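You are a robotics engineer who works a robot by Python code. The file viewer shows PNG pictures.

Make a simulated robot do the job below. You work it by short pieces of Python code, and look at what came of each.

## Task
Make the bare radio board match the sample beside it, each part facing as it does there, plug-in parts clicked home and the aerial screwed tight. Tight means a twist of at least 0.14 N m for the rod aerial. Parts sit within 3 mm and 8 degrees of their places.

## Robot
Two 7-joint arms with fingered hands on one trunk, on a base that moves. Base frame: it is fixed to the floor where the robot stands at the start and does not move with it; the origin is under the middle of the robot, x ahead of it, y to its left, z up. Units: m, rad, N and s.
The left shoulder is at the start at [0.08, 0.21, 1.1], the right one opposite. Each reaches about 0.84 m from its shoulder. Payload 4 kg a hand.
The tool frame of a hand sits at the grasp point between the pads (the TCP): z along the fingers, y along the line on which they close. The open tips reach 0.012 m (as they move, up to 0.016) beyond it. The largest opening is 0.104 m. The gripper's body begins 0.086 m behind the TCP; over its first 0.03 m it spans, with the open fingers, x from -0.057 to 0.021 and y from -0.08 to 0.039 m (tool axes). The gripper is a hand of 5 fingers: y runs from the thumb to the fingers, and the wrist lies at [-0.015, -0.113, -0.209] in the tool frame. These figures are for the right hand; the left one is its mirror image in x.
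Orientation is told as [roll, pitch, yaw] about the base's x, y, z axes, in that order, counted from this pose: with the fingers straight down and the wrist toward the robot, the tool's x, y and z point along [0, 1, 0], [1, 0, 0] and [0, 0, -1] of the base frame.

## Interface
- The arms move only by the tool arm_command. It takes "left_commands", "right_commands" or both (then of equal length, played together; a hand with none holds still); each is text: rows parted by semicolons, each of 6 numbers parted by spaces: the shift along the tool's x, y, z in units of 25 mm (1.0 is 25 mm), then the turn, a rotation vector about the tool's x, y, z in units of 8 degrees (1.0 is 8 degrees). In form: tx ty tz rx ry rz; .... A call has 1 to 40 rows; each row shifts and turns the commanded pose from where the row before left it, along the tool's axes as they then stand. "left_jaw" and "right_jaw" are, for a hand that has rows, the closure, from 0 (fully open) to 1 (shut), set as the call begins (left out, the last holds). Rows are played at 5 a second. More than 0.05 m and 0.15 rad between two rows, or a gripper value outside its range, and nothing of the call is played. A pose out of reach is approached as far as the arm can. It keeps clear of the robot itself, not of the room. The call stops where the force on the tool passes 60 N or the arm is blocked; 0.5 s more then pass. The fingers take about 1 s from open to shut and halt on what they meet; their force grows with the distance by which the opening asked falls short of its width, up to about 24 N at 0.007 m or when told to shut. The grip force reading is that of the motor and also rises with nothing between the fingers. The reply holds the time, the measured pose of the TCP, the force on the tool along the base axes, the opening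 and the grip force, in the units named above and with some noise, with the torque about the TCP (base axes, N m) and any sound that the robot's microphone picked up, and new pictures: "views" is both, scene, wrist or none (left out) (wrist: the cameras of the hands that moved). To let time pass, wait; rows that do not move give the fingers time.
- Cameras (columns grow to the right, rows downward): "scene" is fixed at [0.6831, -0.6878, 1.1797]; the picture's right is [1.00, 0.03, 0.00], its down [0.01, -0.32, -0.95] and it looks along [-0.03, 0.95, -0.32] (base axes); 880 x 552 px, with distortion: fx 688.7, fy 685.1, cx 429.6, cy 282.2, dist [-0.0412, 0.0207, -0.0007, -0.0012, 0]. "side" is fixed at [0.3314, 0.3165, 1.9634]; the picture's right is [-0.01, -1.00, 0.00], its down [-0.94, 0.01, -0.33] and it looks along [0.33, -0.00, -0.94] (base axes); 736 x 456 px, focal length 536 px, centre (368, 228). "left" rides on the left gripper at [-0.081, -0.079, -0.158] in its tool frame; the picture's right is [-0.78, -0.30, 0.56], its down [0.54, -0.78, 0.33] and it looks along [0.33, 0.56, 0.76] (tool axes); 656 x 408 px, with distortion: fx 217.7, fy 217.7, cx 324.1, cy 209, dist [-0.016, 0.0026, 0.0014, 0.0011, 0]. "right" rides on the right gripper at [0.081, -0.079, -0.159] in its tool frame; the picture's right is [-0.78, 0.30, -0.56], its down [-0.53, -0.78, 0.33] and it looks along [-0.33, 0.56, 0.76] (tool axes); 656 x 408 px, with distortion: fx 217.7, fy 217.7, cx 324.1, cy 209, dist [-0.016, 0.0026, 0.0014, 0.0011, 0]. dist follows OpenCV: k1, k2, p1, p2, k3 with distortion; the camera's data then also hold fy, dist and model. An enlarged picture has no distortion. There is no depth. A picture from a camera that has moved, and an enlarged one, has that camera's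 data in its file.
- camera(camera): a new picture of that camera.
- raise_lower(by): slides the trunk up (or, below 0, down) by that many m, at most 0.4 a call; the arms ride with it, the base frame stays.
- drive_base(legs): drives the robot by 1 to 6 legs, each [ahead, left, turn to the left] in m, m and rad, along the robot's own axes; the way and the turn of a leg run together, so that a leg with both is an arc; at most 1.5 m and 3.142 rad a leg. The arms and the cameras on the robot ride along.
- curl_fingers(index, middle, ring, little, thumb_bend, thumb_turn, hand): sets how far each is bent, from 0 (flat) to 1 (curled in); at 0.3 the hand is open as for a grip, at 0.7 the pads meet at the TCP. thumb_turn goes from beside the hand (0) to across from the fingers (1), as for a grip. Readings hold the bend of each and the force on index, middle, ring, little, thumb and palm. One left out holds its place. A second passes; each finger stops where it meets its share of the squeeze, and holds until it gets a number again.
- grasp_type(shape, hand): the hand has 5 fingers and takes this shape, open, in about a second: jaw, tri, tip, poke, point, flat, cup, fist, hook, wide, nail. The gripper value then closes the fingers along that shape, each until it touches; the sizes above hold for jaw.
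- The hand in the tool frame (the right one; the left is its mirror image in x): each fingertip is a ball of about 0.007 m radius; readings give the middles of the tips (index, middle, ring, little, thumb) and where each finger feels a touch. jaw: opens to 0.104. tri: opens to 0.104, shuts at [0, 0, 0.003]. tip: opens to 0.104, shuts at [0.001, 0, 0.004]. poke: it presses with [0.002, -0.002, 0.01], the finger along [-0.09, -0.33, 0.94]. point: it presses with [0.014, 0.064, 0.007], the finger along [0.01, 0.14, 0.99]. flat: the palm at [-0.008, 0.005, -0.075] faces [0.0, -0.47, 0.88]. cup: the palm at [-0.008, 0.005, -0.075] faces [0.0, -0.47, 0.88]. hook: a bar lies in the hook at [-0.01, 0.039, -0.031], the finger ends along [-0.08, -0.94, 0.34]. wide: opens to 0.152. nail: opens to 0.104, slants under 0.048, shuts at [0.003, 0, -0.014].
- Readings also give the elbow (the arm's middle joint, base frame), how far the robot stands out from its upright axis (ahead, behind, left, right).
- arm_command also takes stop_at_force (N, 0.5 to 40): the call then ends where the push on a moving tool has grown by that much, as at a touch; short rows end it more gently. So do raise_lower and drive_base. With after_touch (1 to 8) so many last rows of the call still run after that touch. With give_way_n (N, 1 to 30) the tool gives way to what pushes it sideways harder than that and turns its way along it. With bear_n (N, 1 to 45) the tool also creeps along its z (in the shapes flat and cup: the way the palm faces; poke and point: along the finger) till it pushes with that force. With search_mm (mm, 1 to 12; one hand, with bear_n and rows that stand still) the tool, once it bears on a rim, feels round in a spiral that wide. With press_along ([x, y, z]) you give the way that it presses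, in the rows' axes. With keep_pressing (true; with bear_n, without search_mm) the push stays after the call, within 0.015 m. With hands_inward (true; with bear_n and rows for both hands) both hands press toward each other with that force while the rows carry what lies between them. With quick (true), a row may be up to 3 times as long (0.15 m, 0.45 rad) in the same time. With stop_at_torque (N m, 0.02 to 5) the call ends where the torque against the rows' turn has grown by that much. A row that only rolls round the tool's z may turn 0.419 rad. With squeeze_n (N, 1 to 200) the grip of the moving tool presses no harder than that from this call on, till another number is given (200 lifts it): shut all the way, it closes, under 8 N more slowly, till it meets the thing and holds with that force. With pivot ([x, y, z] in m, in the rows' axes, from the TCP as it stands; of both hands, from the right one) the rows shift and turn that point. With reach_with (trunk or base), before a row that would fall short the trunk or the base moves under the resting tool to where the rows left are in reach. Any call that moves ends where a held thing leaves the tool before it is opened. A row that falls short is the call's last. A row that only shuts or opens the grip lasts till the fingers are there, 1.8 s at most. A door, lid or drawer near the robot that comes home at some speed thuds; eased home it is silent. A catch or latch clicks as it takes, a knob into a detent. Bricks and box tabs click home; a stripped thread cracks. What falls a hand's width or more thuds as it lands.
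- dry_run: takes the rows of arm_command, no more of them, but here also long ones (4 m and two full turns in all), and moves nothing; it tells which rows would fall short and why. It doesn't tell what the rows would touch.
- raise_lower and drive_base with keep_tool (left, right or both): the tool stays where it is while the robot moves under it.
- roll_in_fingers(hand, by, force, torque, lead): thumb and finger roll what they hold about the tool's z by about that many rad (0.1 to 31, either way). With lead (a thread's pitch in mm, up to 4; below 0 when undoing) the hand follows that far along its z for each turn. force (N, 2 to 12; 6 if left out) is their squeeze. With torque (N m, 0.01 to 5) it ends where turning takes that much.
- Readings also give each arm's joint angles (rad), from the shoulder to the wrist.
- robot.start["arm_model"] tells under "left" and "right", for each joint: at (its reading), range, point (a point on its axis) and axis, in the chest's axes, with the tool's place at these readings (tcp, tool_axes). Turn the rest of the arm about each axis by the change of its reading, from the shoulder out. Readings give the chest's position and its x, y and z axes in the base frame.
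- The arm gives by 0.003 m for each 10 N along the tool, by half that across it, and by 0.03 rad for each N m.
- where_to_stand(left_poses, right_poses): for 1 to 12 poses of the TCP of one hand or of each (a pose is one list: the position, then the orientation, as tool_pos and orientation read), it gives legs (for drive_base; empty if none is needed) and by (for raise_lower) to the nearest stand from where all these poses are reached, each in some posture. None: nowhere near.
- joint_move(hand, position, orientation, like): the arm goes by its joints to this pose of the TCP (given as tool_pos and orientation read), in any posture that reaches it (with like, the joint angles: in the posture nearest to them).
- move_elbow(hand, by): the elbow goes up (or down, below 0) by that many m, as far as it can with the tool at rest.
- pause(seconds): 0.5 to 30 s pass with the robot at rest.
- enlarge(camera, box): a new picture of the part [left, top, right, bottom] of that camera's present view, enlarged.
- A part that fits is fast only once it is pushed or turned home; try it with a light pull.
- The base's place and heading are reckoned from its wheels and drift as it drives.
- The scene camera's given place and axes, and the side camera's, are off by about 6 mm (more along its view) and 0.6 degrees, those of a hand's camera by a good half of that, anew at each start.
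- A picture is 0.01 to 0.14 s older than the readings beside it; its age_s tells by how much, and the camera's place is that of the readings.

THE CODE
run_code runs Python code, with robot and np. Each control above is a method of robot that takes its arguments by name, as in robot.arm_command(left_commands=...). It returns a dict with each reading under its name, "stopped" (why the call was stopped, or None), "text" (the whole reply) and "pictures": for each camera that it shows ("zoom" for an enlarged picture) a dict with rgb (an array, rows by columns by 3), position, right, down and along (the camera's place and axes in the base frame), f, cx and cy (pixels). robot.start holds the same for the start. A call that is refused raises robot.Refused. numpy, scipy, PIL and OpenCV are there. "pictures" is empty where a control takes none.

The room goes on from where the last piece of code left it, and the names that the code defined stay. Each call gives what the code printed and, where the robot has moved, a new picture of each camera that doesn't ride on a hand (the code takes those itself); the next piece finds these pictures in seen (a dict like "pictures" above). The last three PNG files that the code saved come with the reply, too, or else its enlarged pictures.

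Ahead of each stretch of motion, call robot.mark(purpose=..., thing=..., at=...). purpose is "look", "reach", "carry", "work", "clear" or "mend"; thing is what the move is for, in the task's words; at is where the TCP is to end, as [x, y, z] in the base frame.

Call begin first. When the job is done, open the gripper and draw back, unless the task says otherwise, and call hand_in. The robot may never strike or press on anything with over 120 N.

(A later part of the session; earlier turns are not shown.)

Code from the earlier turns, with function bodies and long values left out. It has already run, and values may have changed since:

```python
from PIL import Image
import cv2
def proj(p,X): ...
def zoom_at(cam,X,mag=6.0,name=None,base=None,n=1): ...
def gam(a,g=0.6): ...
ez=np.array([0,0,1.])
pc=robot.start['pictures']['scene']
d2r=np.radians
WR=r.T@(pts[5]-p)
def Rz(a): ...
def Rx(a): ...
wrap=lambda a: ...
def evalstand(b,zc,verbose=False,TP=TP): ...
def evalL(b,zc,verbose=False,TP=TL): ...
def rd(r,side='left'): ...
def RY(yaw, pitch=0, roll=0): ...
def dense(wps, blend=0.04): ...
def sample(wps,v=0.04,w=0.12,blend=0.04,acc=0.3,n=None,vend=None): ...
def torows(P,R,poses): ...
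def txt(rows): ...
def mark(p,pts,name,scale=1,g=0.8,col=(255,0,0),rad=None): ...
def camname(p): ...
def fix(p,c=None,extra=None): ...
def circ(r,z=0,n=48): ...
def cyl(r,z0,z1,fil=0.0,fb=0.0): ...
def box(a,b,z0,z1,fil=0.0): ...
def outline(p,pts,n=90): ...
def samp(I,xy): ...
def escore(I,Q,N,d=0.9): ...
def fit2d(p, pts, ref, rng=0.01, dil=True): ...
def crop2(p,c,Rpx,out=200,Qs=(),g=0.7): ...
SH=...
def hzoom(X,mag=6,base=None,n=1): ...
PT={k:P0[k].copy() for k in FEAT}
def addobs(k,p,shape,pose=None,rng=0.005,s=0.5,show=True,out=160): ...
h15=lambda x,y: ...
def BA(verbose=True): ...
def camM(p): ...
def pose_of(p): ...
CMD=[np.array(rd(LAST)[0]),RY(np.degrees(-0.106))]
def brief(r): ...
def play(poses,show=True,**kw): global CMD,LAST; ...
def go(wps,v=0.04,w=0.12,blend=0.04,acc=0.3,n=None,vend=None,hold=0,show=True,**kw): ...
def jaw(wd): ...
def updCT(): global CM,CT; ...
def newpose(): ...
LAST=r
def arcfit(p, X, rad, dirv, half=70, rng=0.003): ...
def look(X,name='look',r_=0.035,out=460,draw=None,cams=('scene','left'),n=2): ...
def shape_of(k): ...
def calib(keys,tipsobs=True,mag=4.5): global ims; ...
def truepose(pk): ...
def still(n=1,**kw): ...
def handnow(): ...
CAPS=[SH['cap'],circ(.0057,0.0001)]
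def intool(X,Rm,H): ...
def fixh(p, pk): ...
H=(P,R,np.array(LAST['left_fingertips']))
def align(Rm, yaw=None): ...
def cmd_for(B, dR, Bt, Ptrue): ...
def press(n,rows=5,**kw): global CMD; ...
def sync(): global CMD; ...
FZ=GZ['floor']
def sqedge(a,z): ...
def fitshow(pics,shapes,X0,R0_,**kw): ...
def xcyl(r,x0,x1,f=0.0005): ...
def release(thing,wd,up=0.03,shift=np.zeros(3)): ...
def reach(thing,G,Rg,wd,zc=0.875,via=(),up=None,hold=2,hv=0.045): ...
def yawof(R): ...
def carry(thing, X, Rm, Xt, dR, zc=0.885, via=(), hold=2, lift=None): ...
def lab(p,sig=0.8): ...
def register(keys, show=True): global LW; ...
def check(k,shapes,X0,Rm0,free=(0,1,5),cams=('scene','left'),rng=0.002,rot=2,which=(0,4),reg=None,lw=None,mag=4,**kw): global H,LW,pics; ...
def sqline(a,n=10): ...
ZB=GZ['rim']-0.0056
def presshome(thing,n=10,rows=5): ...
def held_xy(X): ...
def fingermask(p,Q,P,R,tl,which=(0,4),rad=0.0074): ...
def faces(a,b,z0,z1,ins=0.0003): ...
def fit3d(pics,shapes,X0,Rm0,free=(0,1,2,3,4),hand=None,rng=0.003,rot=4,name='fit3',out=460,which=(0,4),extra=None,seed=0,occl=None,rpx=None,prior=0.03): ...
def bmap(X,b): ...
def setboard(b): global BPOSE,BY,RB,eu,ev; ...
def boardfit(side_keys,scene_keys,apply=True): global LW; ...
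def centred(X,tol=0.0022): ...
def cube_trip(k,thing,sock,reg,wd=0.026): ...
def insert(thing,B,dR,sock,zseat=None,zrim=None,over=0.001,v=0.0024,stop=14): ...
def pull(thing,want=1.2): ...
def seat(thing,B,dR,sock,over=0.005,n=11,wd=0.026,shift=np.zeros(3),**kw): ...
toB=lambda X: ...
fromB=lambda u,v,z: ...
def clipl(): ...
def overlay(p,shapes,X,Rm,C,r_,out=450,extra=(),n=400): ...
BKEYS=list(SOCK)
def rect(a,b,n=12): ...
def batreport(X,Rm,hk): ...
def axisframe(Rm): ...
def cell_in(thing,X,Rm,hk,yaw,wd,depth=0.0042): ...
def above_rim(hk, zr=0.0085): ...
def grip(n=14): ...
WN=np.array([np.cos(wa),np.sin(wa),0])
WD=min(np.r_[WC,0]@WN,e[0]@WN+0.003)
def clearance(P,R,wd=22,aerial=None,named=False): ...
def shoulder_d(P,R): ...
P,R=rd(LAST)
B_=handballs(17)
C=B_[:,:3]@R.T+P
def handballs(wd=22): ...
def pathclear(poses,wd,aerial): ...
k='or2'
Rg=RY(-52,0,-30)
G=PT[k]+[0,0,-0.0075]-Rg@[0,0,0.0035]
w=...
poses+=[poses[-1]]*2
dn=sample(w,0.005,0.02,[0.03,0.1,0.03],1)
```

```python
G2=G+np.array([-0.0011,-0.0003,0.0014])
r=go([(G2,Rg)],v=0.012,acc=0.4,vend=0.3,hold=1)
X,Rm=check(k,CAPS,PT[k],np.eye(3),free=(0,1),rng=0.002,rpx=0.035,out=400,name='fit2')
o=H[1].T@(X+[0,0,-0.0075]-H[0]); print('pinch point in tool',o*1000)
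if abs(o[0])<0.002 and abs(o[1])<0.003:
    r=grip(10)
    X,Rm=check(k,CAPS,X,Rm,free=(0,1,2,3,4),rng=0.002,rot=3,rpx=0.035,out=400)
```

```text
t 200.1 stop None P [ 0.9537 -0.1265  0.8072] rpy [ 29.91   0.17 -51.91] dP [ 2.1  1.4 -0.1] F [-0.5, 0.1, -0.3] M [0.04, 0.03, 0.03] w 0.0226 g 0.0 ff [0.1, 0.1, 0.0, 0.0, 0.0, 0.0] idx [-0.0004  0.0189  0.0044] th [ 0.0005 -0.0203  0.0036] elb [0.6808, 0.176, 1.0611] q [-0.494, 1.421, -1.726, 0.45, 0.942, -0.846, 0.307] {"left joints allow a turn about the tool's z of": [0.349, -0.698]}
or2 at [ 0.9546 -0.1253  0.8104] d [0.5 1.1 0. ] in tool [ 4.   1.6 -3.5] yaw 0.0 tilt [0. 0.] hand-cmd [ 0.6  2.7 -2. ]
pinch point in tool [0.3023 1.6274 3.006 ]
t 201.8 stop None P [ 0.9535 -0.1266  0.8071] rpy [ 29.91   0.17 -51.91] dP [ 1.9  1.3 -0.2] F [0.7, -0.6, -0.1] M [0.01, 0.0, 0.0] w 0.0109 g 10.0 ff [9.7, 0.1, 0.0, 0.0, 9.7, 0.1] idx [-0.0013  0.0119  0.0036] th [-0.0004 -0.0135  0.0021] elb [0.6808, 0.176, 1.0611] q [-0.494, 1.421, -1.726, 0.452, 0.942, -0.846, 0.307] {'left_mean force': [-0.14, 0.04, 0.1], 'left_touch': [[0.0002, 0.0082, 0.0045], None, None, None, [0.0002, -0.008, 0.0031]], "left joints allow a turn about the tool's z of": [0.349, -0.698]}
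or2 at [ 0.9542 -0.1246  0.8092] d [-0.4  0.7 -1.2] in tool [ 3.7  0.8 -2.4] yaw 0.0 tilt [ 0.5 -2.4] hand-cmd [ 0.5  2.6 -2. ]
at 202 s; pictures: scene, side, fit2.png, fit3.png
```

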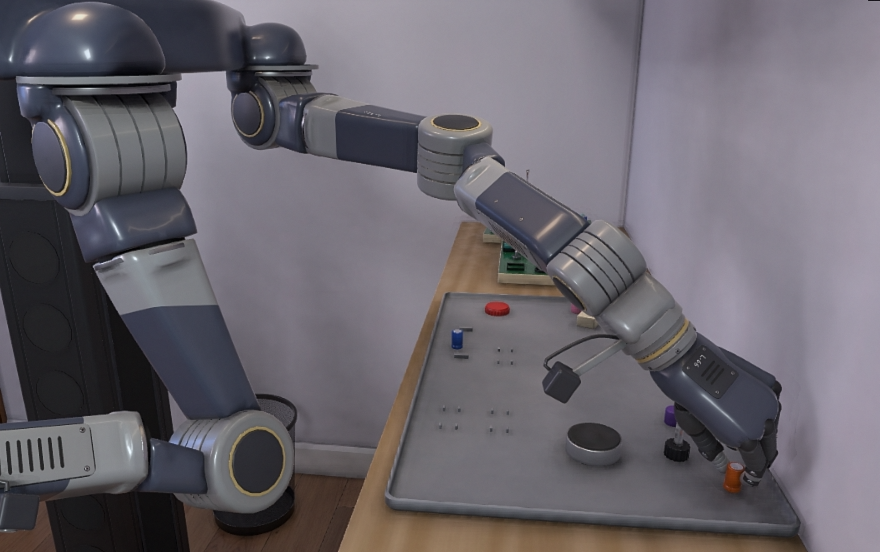

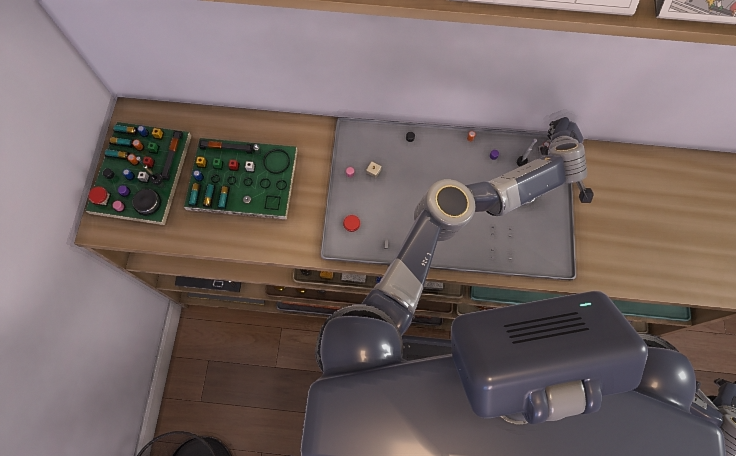

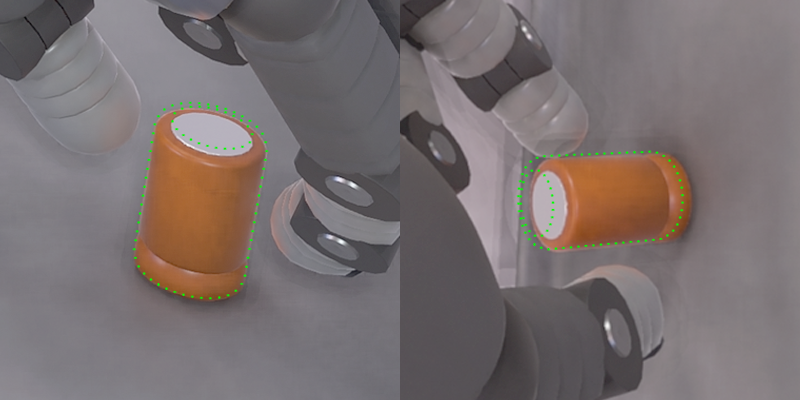

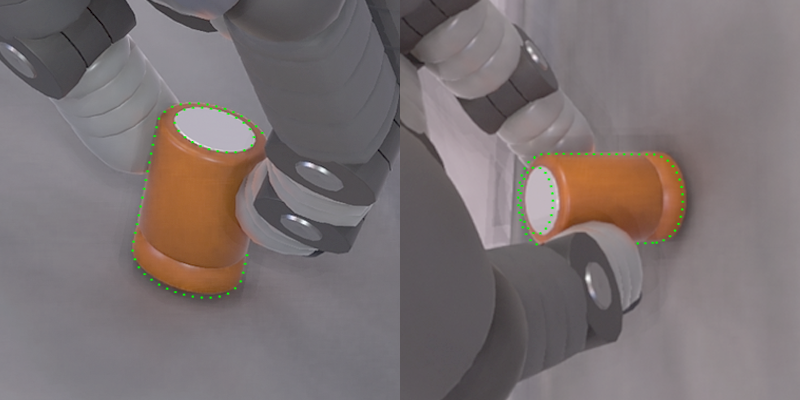

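```python
def cap_hover(k,thing,sock,reg,X,dyaw,ht=0.026,shapes=None,rad=.0102,**kw):
    X,Rm=carry(thing,X,np.eye(3),PT[sock]+[0,0,0.0045+ht],Rz(d2r(dyaw)),**kw)
    boardfit(BKEYS,BKEYS)
    X,Rm=check(k,shapes or CAPS,X,Rm,free=(0,1,2,3,4),rng=0.003,rot=4,extra=[circ(rad)+PT[sock]],rpx=0.03,reg=reg)
    print('bottom-socket',(X-ht*Rm[:,2]-PT[sock])*1000); return X,Rm
Xh=held_xy(PT[k])
via=[(np.array([0.86,0.12,0.94]),RY(-22,0,-30))]
dn=sample([tuple(CMD),(np.r_[CMD[0][:2],0.955],CMD[1])]+via,0.005,0.02,0.04,1); c=pathclear(dn,16,PT['aerial']); print(c)
if c[0].min()>5: X,Rm=cap_hover(k,'orange capacitor','r2',['r3','r4','r5','r6','pot'],Xh,39+52,via=via,lift=0.955)
```

```text
(array([ 8.9, 32.8]), array([0, 0]))
t 208.4 stop None P [0.8677 0.6686 0.8348] rpy [30.14 -0.11 38.85] dP [ 1.   0.7 -0. ] F [0.4, 0.2, 0.8] M [-0.02, -0.05, 0.01] w 0.0102 g 10.8 ff [9.2, 0.1, 0.0, 0.1, 9.4, 0.0] idx [-0.0013  0.0119  0.0036] th [-0.0004 -0.0134  0.0033] elb [0.556, 0.5999, 1.0974] q [1.178, 1.546, -1.813, 1.257, 0.785, -1.318, 0.899] {'left_mean force': [-0.02, -0.1, 0.05], 'left_touch': [[-0.0016, 0.0087, 0.0035], None, None, None, [-0.0005, -0.0078, 0.002]], "left joints allow a turn about the tool's z of": [1.745, -1.571]}
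board [-0.39 -0.14] mm 0.18 deg [('si', 'r6', 0.93, 0.1), ('si', 'tun', 0.94, 0.1), ('sc', 'r2', 0.91, 0.1), ('sc', 'r3', 0.93, 0.1), ('sc', 'r4', 0.95, 0.0), ('sc', 'r5', 0.94, 0.1), ('sc', 'r6', 0.92, 0.1), ('sc', 'spkS', 0.98, 0.1), ('sc', 'tun', 0.97, 0.1), ('sc', 'pot', 0.93, 0.3)]
reg [-0.2 -0.2  1.1 -0.6 -0.5  0.8] {'r3': 0.7, 'r4': 0.3, 'r5': 0.3, 'pot': 2.0}
or2 at [0.8673 0.6679 0.84  ] d [ 1.7 -0.   2.1] in tool [ 1.4 -1.1 -4.6] yaw 91.0 tilt [ 1.4 -3.1] hand-cmd [0.8 1.5 0.5]
bottom-socket [1.0459 1.3687 6.6582]
at 208 s; pictures: scene, side, reg.png, fit3.png
```

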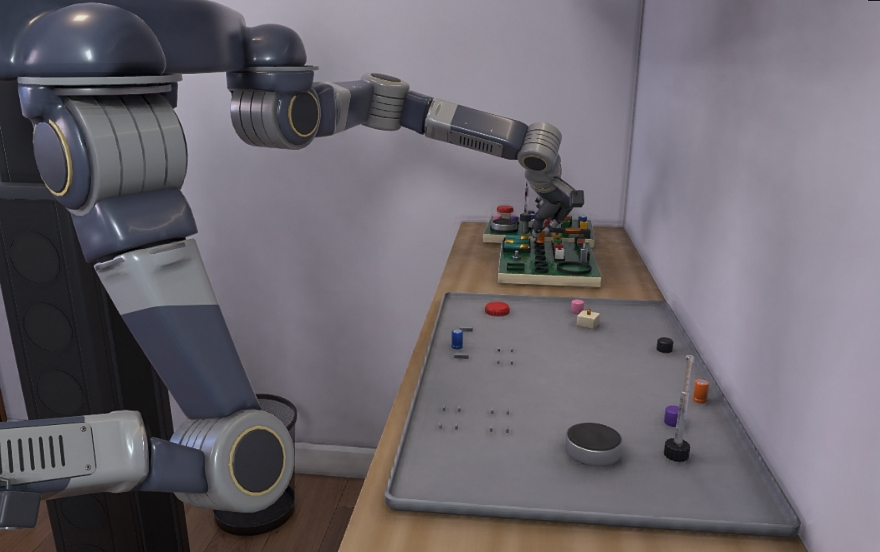

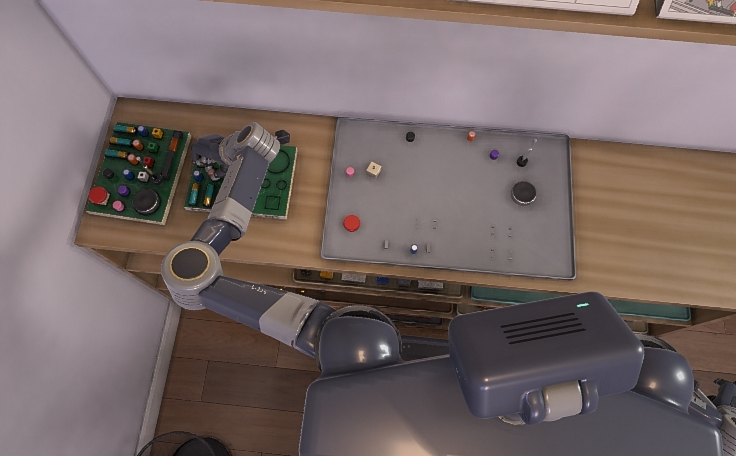

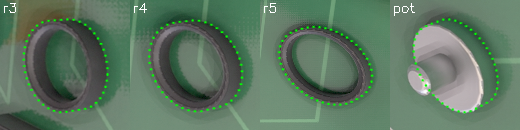

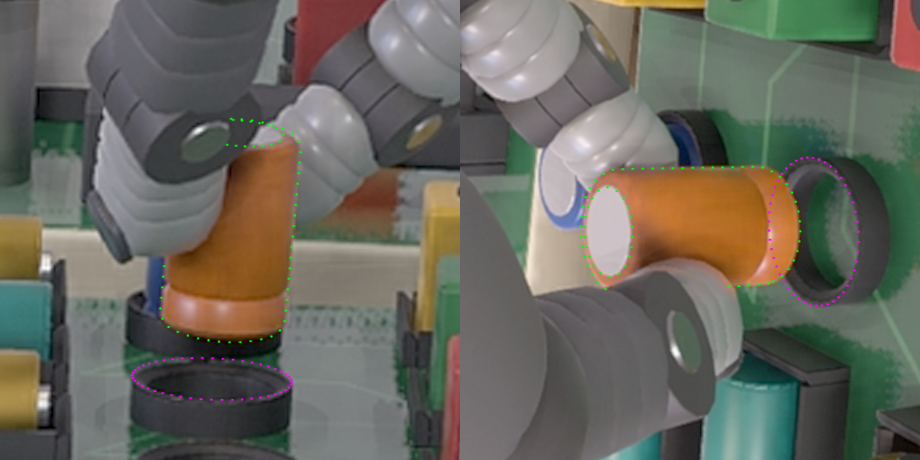

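```python
r=insert('orange capacitor',X-0.026*Rm[:,2],Rz(d2r(11))@align(Rm),PT['r2'],over=0.0035,stop=9)
pics=look(PT['r2']+[0,0,0.008],r_=0.04)
```

```text
t 210.9 stop None P [0.866  0.6671 0.8234] rpy [26.99  0.74 49.79] dP [ 1.2 -0.6  4.4] F [-0.8, -0.3, 6.1] M [0.01, 0.01, 0.01] w 0.0102 g 10.2 ff [9.8, 0.1, 0.0, 0.0, 10.0, 0.1] idx [-0.0013  0.0119  0.0036] th [-0.0001 -0.0131  0.0027] elb [0.5682, 0.5895, 1.0821] q [1.122, 1.499, -1.773, 1.141, 0.808, -1.401, 0.993] {'left_mean force': [0.24, -0.95, 5.84], 'left_touch': [[-0.0009, 0.0079, 0.0041], None, None, None, [-0.0011, -0.0085, 0.0029]], "left joints allow a turn about the tool's z of": [1.745, -1.222], 'heard': 'snap'}
at 211 s; pictures: scene, side, look.png
```

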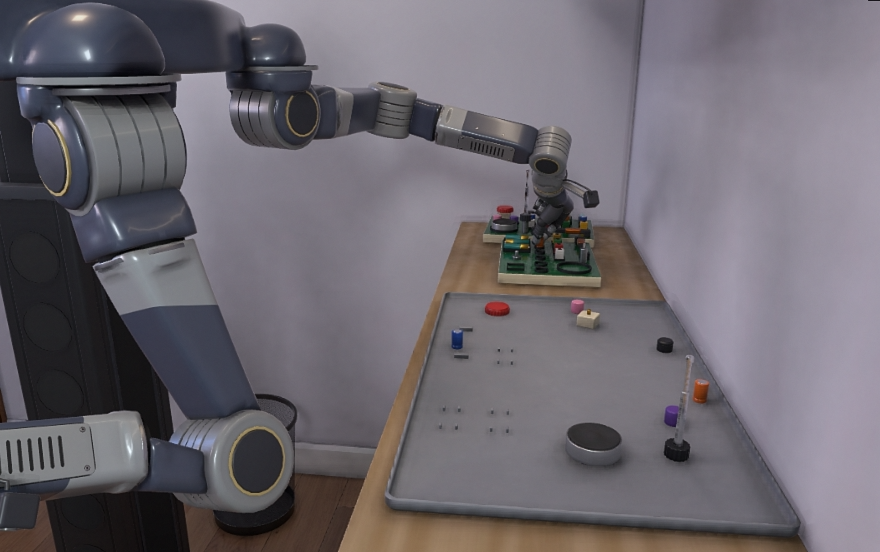

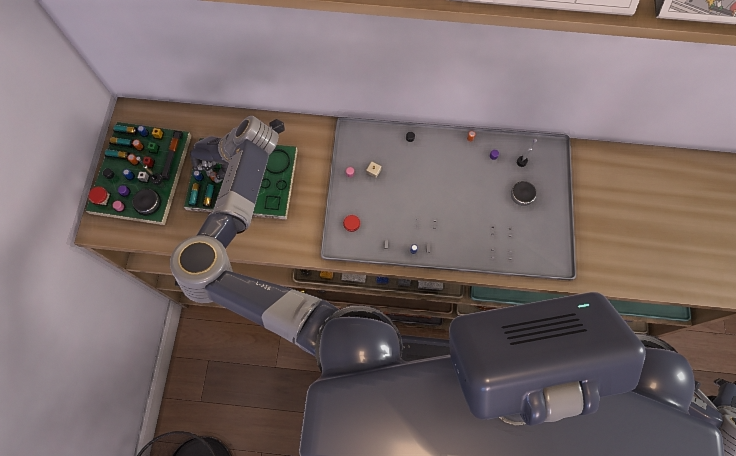

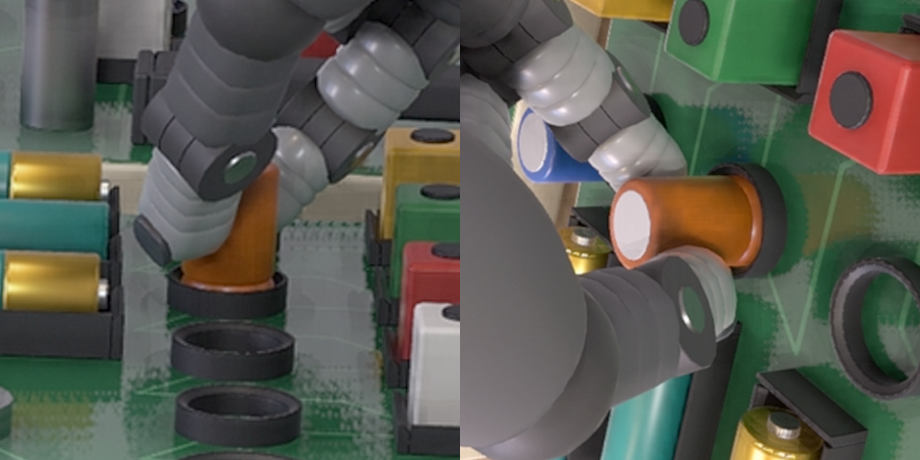

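```python
def finish(thing,wd):
    if not pull(thing): raise RuntimeError('pull freed it')
    r=release(thing,wd)
    if r.get('heard'): raise RuntimeError(r['heard'])
finish('orange capacitor',0.023)
k='or1'; Rg=RY(52,0,15); G=PT[k]+[0,0,-0.0075]-Rg@[0,0,0.0035]
w=[tuple(CMD),(np.r_[CMD[0][:2],0.875],CMD[1]),(np.r_[G[:2]-[0.008,0],0.865],Rg),(G,Rg)]
dn=sample(w,0.005,0.02,[0.03,0.025],1); c=pathclear(dn,24,PT['aerial']); print(c,len(dn),clearance(G,Rg,24,PT['aerial'],True))
if c[0].min()>6:
    robot.mark(purpose='reach',thing='second orange capacitor',at=list(G))
    poses=sample(w,0.046,0.135,[0.03,0.025],0.25,None,0.15); poses+=[poses[-1]]*2
    d=robot.dry_run(left_commands=txt(torows(*CMD,poses)))['text']; assert d.startswith('every row'),d
    r=play(poses)
    X,Rm=check(k,CAPS,PT[k],np.eye(3),free=(0,1),rng=0.002,rpx=0.04,out=500)
    o=H[1].T@(X+[0,0,-0.0075]-H[0]); print('pinch point in tool',o*1000)
```

```text
t 212.0 stop None P [0.8668 0.6691 0.8238] rpy [26.87  1.03 49.79] dP [ 2.   1.6 -0.5] F [-0.4, -0.9, -2.0] M [0.03, -0.02, 0.03] w 0.0101 g 10.0 ff [9.1, 0.0, 0.0, 0.1, 9.0, 0.1] idx [-0.0013  0.0119  0.0036] th [-0.0007 -0.0132  0.0028] elb [0.5667, 0.5888, 1.0823] q [1.124, 1.503, -1.77, 1.147, 0.812, -1.407, 0.99] {'left_mean force': [0.28, -0.2, -0.98], 'left_touch': [[-0.0003, 0.008, 0.0033], None, None, None, [-0.0017, -0.0079, 0.0033]], "left joints allow a turn about the tool's z of": [1.745, -1.222]}
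t 212.5 stop None P [0.8668 0.6689 0.8234] rpy [26.81  0.86 49.56] dP [2.  1.4 2.1] F [1.7, -1.3, 2.5] M [0.03, -0.02, -0.02] w 0.0092 g 10.5 ff [10.3, 0.0, 0.1, 0.0, 9.2, 0.0] idx [-0.0013  0.0119  0.0036] th [-0.0007 -0.0132  0.0028] elb [0.5663, 0.591, 1.084] q [1.126, 1.499, -1.77, 1.148, 0.808, -1.403, 0.993] {'left_touch': [[-0.0006, 0.0084, 0.004], None, None, None, [-0.0012, -0.0084, 0.0032]], "left joints allow a turn about the tool's z of": [1.745, -1.222]}
t 214.0 stop None P [0.865  0.6685 0.8216] rpy [26.81  1.03 49.68] dP [0.2 1.  0.3] F [0.1, 0.7, 0.0] M [0.03, -0.05, 0.0] w 0.0217 g 0.0 ff [0.1, 0.1, 0.0, 0.1, 0.0, 0.0] idx [-0.0004  0.0187  0.0043] th [-0.0008 -0.0191  0.0025] elb [0.5664, 0.5896, 1.0812] q [1.126, 1.497, -1.772, 1.148, 0.808, -1.403, 0.993] {'left_mean force': [0.51, -0.12, 0.7], "left joints allow a turn about the tool's z of": [1.745, -1.222]}
(array([ 7.6, 69.8]), array([143, 143])) 144 [np.float64(7.6), np.float64(69.8), array([  15.,  -62., -140.,   38.]), array([ -8.  ,  37.55, -31.  ,   9.  ])]
t 219.1 stop None P [0.982  0.053  0.8058] rpy [-14.73  -0.06  52.08] dP [-0.1  0.1 -0.5] F [-0.6, -0.2, 0.8] M [0.01, -0.03, -0.01] w 0.0217 g 0.1 ff [0.0, 0.0, 0.1, 0.0, 0.0, 0.0] idx [-0.0004  0.0187  0.0043] th [-0.0008 -0.0191  0.0025] elb [0.7166, 0.2696, 1.039] q [-0.145, 1.381, -1.552, 0.756, 0.733, -1.487, 2.086] {'left_mean force': [0.04, -0.04, -0.12], "left joints allow a turn about the tool's z of": [1.571, -0.524]}
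or1 at [0.984  0.0521 0.8104] d [ 1.2 -0.3  0. ] in tool [-2.5 -1.7 -4.8] yaw 0.0 tilt [0. 0.] hand-cmd [ 2.1  1.2 -1.2]
pinch point in tool [-0.5659 -1.7073  2.4325]
at 219 s; pictures: scene, side, fit3.png
```

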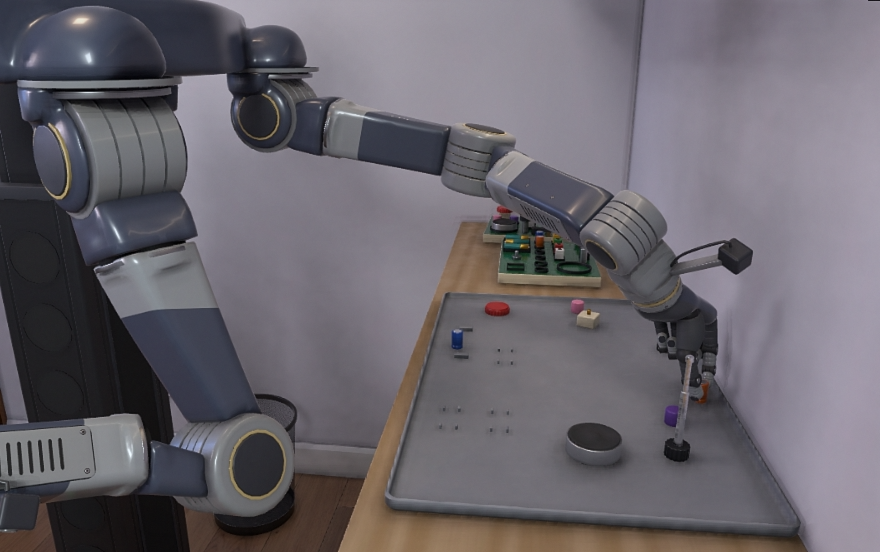

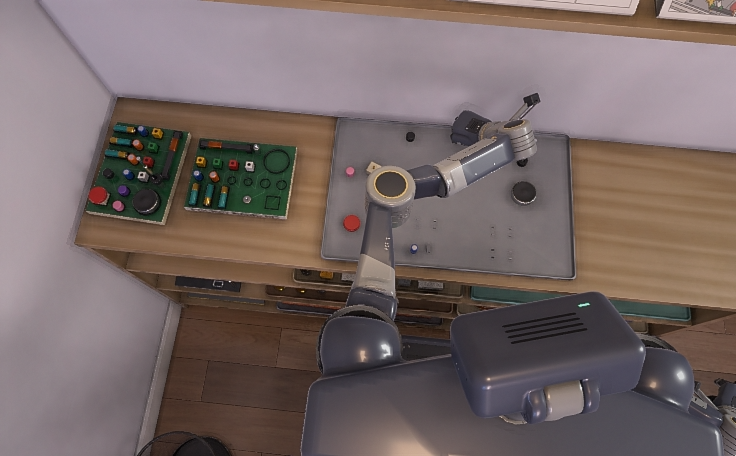

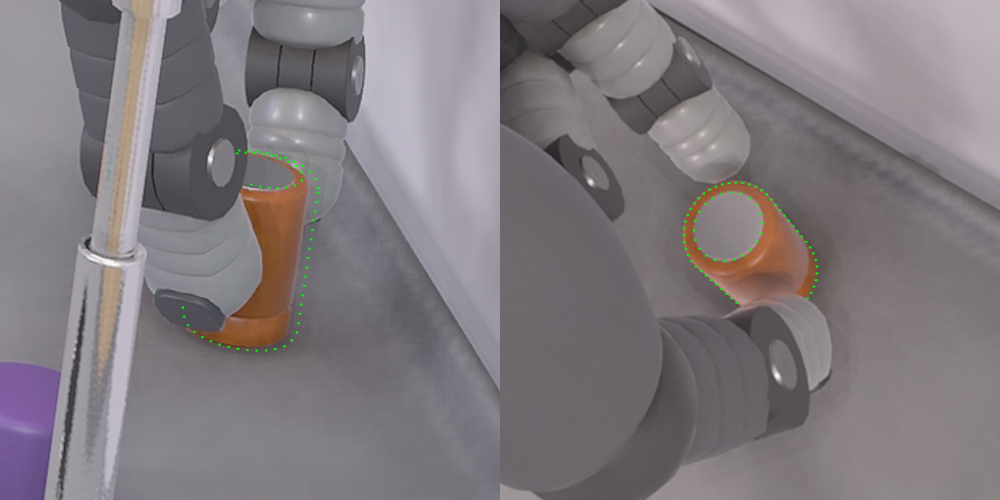

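```python
import inspect
robot.mark(purpose='reach',thing='second orange capacitor',at=list(CMD[0]))
r=grip(10)
X=held_xy(PT['or1']); print(X, (X-PT['or1'])*1000)
X,Rm=cap_hover('or1','second orange capacitor','r3',['r4','r5','r6'],X,dyaw=-4)
```

```text
t 220.8 stop None P [0.9811 0.0547 0.8062] rpy [-14.73  -0.06  52.08] dP [-1.   1.8 -0.1] F [0.3, -0.1, 0.2] M [-0.01, -0.02, 0.0] w 0.0116 g 10.1 ff [8.8, 0.1, 0.0, 0.0, 8.6, 0.1] idx [-0.0014  0.0109  0.0048] th [ 0.     -0.0137  0.002 ] elb [0.7158, 0.2698, 1.0418] q [-0.141, 1.379, -1.552, 0.761, 0.733, -1.489, 2.086] {'left_mean force': [-0.01, 0.0, 0.12], 'left_touch': [[-0.0024, 0.0076, 0.0034], None, None, None, [-0.0003, -0.0088, 0.0025]], "left joints allow a turn about the tool's z of": [1.571, -0.524]}
[0.9824 0.0509 0.8104] [-0.3495 -1.5036  0.    ]
t 226.4 stop None P [0.8619 0.6312 0.8352] rpy [-14.67   0.06  47.9 ] dP [0.5 0.  1.4] F [-0.6, -1.3, 0.2] M [-0.01, -0.05, -0.02] w 0.0107 g 9.5 ff [9.1, 0.0, 0.1, 0.0, 9.0, 0.0] idx [-0.0014  0.0113  0.0037] th [-0.0008 -0.0139  0.0027] elb [0.4367, 0.6161, 1.033] q [1.578, 1.346, -1.564, 1.491, 0.949, -0.981, 1.066] {'left_mean force': [0.26, 0.01, -0.11], 'left_touch': [[-0.0011, 0.0076, 0.0041], None, None, None, [-0.001, -0.0081, 0.0034]], "left joints allow a turn about the tool's z of": [2.094, -2.094]}
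board [-0.42 -0.14] mm 0.19 deg [('si', 'r4', 0.94, 0.0), ('si', 'r5', 0.93, 0.2), ('si', 'r6', 0.94, 0.1), ('si', 'spkS', 0.98, 0.1), ('si', 'tun', 0.95, 0.1), ('si', 'pot', 0.93, 0.1), ('sc', 'r3', 0.88, 0.1), ('sc', 'r4', 0.98, 0.0), ('sc', 'r5', 0.97, 0.1), ('sc', 'r6', 0.96, 0.1), ('sc', 'spkS', 0.99, 0.0), ('sc', 'tun', 0.97, 0.1), ('sc', 'pot', 0.93, 0.3)]
reg [ 0.1 -0.1  0.5  0.3  0.3 -0.2] {'r4': 0.5, 'r5': 0.3, 'r6': 0.2}
or1 at [0.863  0.6295 0.8402] d [1.4 0.4 2.3] in tool [-3.4 -1.1 -5.4] yaw -4.0 tilt [0.5 0.8] hand-cmd [0.9 0.4 0.3]
bottom-socket [1.1772 0.0158 6.7564]
at 226 s; pictures: scene, side, reg.png, fit3.png
```

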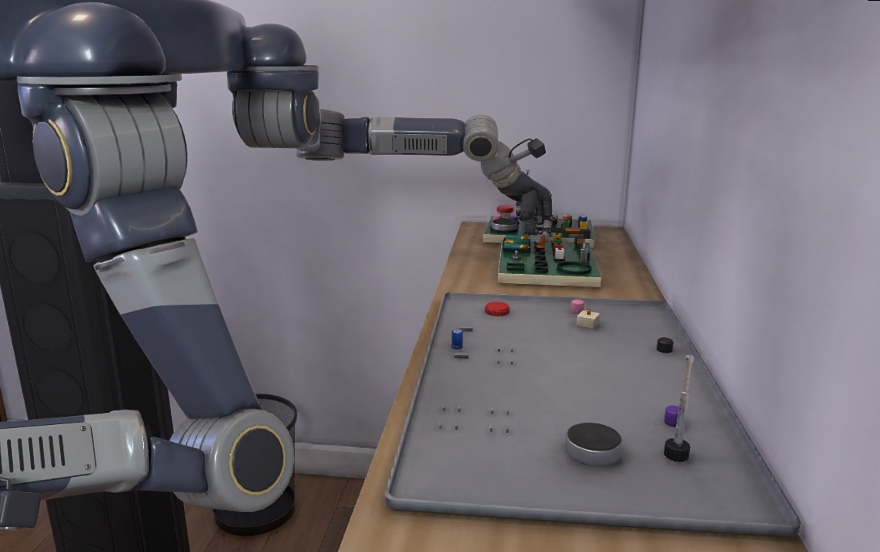

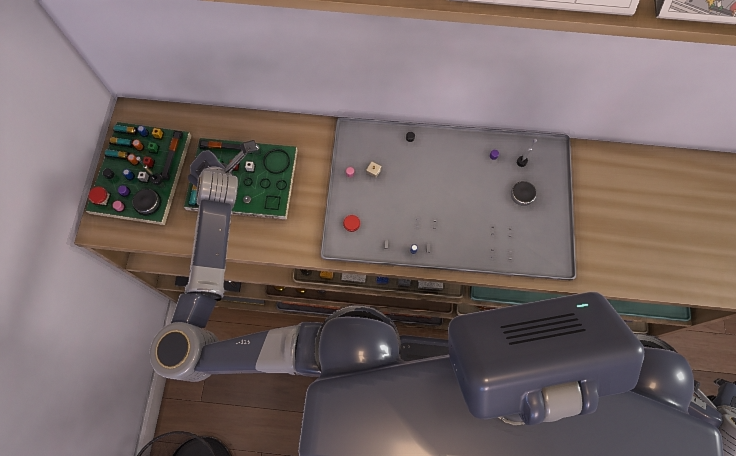

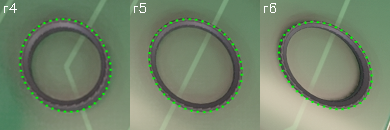

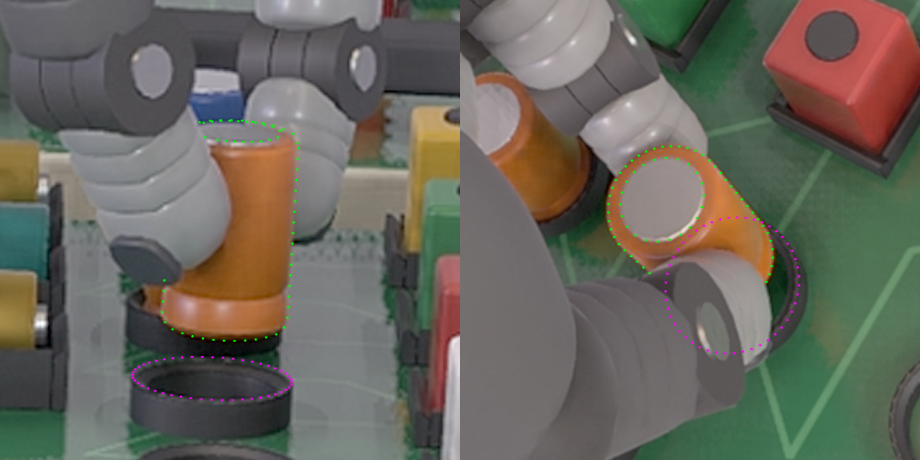

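```python
r=insert('second orange capacitor',X-0.026*Rm[:,2],align(Rm),PT['r3'],over=0.004)
print(r.get('heard'))
if 'snap' in str(r.get('heard')):
    finish('second orange capacitor',0.023)
    X,Rm=check('or1',CAPS,np.r_[PT['r3'][:2],ZB+0.026],np.eye(3),free=(0,1,2),rng=0.002,reg=['r4','r5','r6'],rpx=0.03)
```

```text
t 228.3 stop None P [0.8598 0.6301 0.8214] rpy [-14.95  -1.26  47.96] dP [-0.3 -0.8  4. ] F [-0.6, 1.2, 5.6] M [-0.01, 0.0, -0.02] w 0.0107 g 9.1 ff [10.1, 0.0, 0.0, 0.0, 9.5, 0.1] idx [-0.0014  0.0113  0.0037] th [-0.0008 -0.0139  0.0027] elb [0.4304, 0.6151, 1.0258] q [1.592, 1.311, -1.597, 1.499, 0.885, -0.937, 1.096] {'left_mean force': [-0.2, 1.46, 5.03], 'left_touch': [[-0.0011, 0.0073, 0.0043], None, None, None, [-0.0006, -0.0075, 0.0033]], "left joints allow a turn about the tool's z of": [2.094, -2.269], 'heard': 'snap'}
snap
t 229.2 stop None P [0.8615 0.6302 0.8222] rpy [-14.9   -0.86  47.96] dP [ 1.5 -1.  -0. ] F [-0.8, -0.8, -2.5] M [0.02, -0.01, -0.01] w 0.0103 g 9.7 ff [8.4, 0.0, 0.0, 0.0, 9.2, 0.0] idx [-0.0014  0.0113  0.0037] th [-0.0008 -0.0139  0.0027] elb [0.4311, 0.6175, 1.0274] q [1.588, 1.316, -1.593, 1.497, 0.895, -0.944, 1.091] {'left_mean force': [-2.16, -0.74, -0.6], 'left_touch': [[-0.0011, 0.0069, 0.0035], None, None, None, [-0.0006, -0.0087, 0.0033]], "left joints allow a turn about the tool's z of": [2.094, -2.269]}
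t 229.6 stop None P [0.8615 0.6303 0.8218] rpy [-14.9   -1.03  47.78] dP [ 1.5 -0.9  2.6] F [-1.5, -0.1, 0.8] M [0.01, -0.01, -0.01] w 0.0103 g 10.1 ff [8.7, 0.0, 0.0, 0.0, 9.9, 0.0] idx [-0.0014  0.0113  0.0037] th [-0.0008 -0.0139  0.0027] elb [0.4319, 0.6153, 1.0256] q [1.59, 1.312, -1.593, 1.497, 0.89, -0.939, 1.089] {'left_touch': [[0.0, 0.0073, 0.0041], None, None, None, [-0.0017, -0.0087, 0.0033]], "left joints allow a turn about the tool's z of": [2.094, -2.269]}
t 231.1 stop None P [0.8608 0.6313 0.8208] rpy [-14.73  -1.03  47.9 ] dP [0.8 0.1 1.6] F [-0.1, 1.1, 0.3] M [-0.04, 0.01, 0.0] w 0.0221 g 0.0 ff [0.0, 0.0, 0.0, 0.1, 0.1, 0.0] idx [0.0002 0.0182 0.0045] th [-0.0008 -0.0209  0.0029] elb [0.4307, 0.6151, 1.0248] q [1.59, 1.309, -1.595, 1.496, 0.888, -0.939, 1.091] {'left_mean force': [-0.09, -0.21, 0.74], "left joints allow a turn about the tool's z of": [2.094, -2.269]}
reg [ 0.5 -0.1  0.4  0.5  1.6 -0.9] {'r4': 0.2, 'r5': 0.7, 'r6': 0.9}
or1 at [0.8617 0.6294 0.8271] d [ 0.1  0.3 -0.6] in tool [-3.7 -1.2 -7.1] yaw 0.0 tilt [0. 0.] hand-cmd [1.3 0.4 0.1]
at 231 s; pictures: scene, side, reg.png, fit3.png
```

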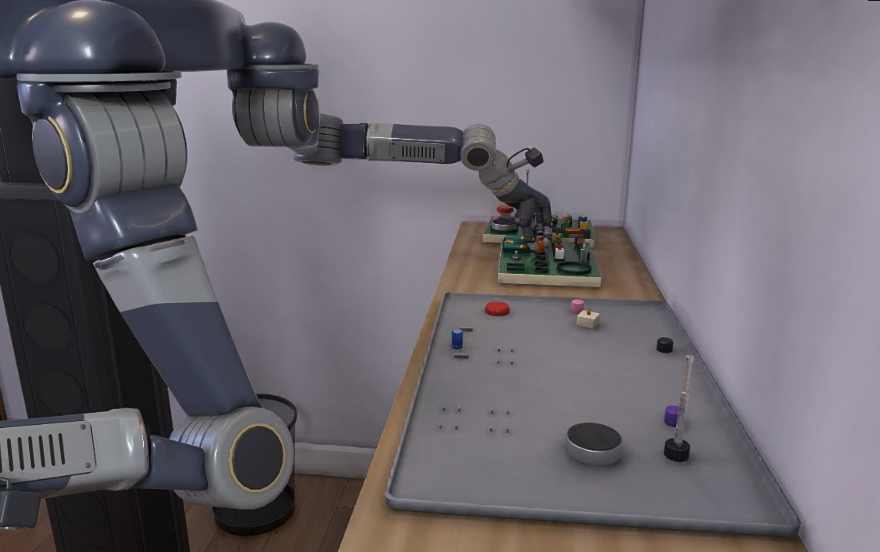

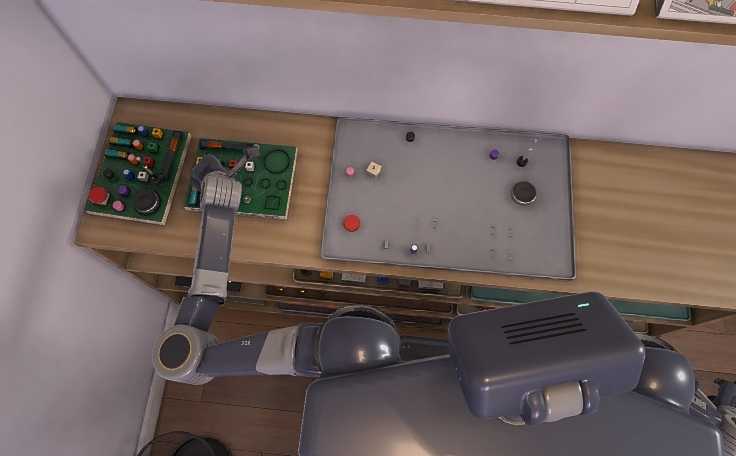

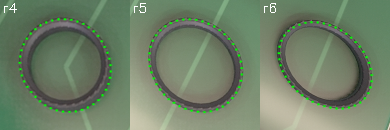

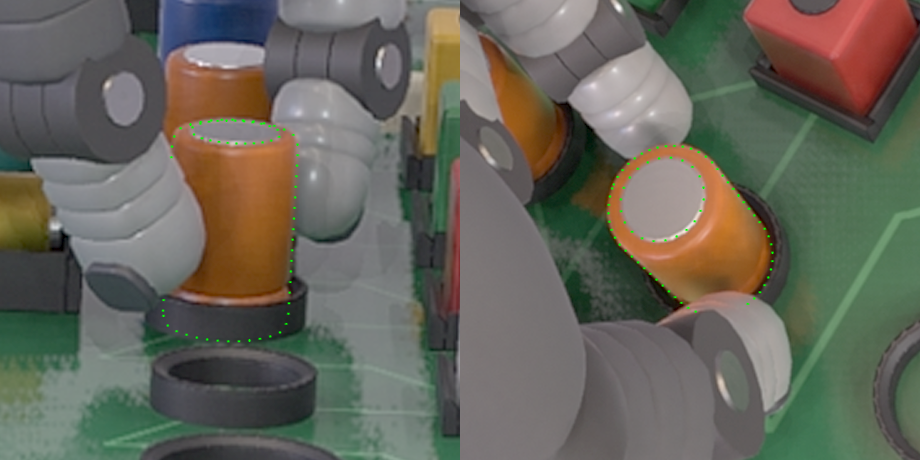

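```python
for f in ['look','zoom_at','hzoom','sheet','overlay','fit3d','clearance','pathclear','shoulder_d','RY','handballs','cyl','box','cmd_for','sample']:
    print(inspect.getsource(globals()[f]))
print(SH.keys()); 
look(PT['blue2'],0.04)
```

```text
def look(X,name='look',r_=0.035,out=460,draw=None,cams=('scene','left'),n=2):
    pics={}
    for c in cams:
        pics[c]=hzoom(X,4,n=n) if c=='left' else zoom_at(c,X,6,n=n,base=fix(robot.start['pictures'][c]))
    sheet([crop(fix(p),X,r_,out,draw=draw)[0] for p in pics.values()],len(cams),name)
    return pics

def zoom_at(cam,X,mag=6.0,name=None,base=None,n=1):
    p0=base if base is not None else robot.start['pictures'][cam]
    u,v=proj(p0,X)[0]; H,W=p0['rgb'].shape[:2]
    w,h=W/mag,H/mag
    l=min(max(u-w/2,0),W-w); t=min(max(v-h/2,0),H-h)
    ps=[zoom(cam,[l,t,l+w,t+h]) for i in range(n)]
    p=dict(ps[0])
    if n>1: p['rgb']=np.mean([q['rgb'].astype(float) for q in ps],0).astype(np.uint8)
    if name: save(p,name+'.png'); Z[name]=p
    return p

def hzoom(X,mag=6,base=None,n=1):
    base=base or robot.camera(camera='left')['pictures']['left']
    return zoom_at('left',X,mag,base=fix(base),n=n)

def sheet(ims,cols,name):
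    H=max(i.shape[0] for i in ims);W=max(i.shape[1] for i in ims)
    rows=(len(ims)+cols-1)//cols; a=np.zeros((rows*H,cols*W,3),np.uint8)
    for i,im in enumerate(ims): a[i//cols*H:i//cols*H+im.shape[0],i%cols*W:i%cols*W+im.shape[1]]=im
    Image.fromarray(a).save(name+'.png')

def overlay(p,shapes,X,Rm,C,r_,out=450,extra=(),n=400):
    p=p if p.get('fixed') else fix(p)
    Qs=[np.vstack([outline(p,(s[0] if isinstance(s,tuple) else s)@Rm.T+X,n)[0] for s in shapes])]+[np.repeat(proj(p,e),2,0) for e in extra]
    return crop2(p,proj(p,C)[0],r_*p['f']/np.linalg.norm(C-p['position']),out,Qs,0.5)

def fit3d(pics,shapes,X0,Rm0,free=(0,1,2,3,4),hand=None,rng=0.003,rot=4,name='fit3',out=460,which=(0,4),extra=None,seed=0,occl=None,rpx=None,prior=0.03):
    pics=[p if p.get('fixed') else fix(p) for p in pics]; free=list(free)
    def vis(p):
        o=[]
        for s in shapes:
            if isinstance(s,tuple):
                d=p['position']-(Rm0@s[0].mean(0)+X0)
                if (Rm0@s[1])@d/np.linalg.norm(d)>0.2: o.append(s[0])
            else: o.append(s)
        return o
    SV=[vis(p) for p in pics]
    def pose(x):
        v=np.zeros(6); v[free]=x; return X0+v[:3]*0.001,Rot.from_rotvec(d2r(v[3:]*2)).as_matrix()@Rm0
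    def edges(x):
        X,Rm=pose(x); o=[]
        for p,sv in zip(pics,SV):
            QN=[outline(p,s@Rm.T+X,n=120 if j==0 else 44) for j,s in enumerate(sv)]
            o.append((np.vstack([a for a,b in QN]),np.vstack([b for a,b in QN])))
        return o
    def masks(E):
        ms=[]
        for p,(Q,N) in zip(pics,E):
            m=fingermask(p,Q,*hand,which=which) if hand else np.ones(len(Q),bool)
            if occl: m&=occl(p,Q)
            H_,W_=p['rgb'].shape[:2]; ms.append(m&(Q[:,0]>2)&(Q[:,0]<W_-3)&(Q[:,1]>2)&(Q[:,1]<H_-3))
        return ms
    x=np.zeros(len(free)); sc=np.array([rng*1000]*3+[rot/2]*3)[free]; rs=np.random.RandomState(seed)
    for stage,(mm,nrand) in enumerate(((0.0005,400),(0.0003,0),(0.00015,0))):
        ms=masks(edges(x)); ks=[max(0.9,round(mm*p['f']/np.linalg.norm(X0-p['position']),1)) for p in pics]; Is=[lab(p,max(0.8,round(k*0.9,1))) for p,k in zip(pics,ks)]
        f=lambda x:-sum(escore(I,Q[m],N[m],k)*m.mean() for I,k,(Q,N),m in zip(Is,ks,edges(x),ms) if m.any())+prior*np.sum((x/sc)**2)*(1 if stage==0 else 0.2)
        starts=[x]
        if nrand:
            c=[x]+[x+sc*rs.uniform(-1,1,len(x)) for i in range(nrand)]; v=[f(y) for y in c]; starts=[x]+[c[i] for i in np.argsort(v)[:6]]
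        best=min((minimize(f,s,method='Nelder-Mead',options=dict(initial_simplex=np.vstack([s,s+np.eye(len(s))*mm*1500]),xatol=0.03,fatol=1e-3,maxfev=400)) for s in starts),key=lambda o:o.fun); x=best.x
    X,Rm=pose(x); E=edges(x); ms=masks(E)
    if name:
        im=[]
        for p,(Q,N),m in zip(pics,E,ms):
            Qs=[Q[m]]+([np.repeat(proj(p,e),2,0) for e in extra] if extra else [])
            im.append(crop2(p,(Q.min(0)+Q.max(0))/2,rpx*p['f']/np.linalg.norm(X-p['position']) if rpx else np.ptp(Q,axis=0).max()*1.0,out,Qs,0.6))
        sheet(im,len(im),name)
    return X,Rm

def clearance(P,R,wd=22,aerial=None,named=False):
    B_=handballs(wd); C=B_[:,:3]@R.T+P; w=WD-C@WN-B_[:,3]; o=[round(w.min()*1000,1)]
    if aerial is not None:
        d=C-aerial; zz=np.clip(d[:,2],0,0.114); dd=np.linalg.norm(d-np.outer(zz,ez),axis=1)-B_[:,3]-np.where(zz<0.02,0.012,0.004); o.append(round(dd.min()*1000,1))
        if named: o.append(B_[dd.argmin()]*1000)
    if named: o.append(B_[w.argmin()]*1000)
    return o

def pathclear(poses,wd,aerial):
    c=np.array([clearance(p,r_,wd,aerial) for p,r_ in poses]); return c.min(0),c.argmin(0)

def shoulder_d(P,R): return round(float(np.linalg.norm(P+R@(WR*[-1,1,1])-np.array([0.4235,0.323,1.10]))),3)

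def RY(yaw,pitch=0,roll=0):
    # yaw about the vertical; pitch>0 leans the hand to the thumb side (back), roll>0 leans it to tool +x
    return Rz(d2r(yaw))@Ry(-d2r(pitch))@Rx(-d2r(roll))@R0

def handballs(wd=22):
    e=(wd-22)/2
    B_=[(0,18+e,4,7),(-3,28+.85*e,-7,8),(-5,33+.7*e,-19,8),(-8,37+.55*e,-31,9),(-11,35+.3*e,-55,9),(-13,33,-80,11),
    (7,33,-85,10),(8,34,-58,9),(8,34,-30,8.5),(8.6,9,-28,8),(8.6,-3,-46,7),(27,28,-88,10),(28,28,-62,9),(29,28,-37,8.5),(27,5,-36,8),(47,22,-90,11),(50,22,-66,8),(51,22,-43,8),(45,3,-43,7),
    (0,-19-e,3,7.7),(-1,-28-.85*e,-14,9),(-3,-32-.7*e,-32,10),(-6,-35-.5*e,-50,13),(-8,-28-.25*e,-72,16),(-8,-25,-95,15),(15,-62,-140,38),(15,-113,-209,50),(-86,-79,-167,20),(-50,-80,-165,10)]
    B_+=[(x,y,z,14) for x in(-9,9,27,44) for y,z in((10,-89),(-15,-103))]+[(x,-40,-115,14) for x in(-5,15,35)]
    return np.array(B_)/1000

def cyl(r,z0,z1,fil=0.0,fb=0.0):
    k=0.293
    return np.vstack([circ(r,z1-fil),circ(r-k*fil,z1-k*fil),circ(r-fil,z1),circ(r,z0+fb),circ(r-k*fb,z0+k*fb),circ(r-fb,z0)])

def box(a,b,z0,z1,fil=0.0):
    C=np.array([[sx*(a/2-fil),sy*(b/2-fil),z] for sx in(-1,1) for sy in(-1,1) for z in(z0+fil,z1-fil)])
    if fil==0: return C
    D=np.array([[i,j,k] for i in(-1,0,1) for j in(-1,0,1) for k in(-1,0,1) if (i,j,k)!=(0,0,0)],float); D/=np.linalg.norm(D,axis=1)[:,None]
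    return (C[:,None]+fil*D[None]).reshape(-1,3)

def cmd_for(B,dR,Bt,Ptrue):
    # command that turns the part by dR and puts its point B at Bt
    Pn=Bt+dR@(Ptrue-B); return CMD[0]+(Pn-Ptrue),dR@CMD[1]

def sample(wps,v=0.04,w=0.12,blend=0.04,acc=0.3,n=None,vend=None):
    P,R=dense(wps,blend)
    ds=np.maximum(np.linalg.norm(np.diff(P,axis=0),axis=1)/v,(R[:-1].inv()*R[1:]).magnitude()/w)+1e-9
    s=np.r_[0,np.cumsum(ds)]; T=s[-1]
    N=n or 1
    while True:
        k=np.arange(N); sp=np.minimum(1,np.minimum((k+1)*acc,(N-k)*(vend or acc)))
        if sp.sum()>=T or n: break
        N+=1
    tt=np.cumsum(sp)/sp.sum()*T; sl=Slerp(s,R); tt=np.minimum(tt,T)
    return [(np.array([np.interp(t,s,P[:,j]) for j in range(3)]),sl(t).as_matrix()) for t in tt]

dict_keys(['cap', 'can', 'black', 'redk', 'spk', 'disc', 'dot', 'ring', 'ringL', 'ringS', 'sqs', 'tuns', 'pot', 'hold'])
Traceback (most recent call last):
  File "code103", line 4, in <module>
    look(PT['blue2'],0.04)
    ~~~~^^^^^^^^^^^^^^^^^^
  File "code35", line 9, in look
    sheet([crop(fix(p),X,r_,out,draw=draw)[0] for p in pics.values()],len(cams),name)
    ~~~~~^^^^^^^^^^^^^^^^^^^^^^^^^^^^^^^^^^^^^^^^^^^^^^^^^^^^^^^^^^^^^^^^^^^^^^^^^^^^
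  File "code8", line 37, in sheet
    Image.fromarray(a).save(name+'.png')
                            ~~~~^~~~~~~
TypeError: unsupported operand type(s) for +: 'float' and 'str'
at 231 s; pictures: 958_zoom.png, 960_zoom.png, 961_zoom.png
```

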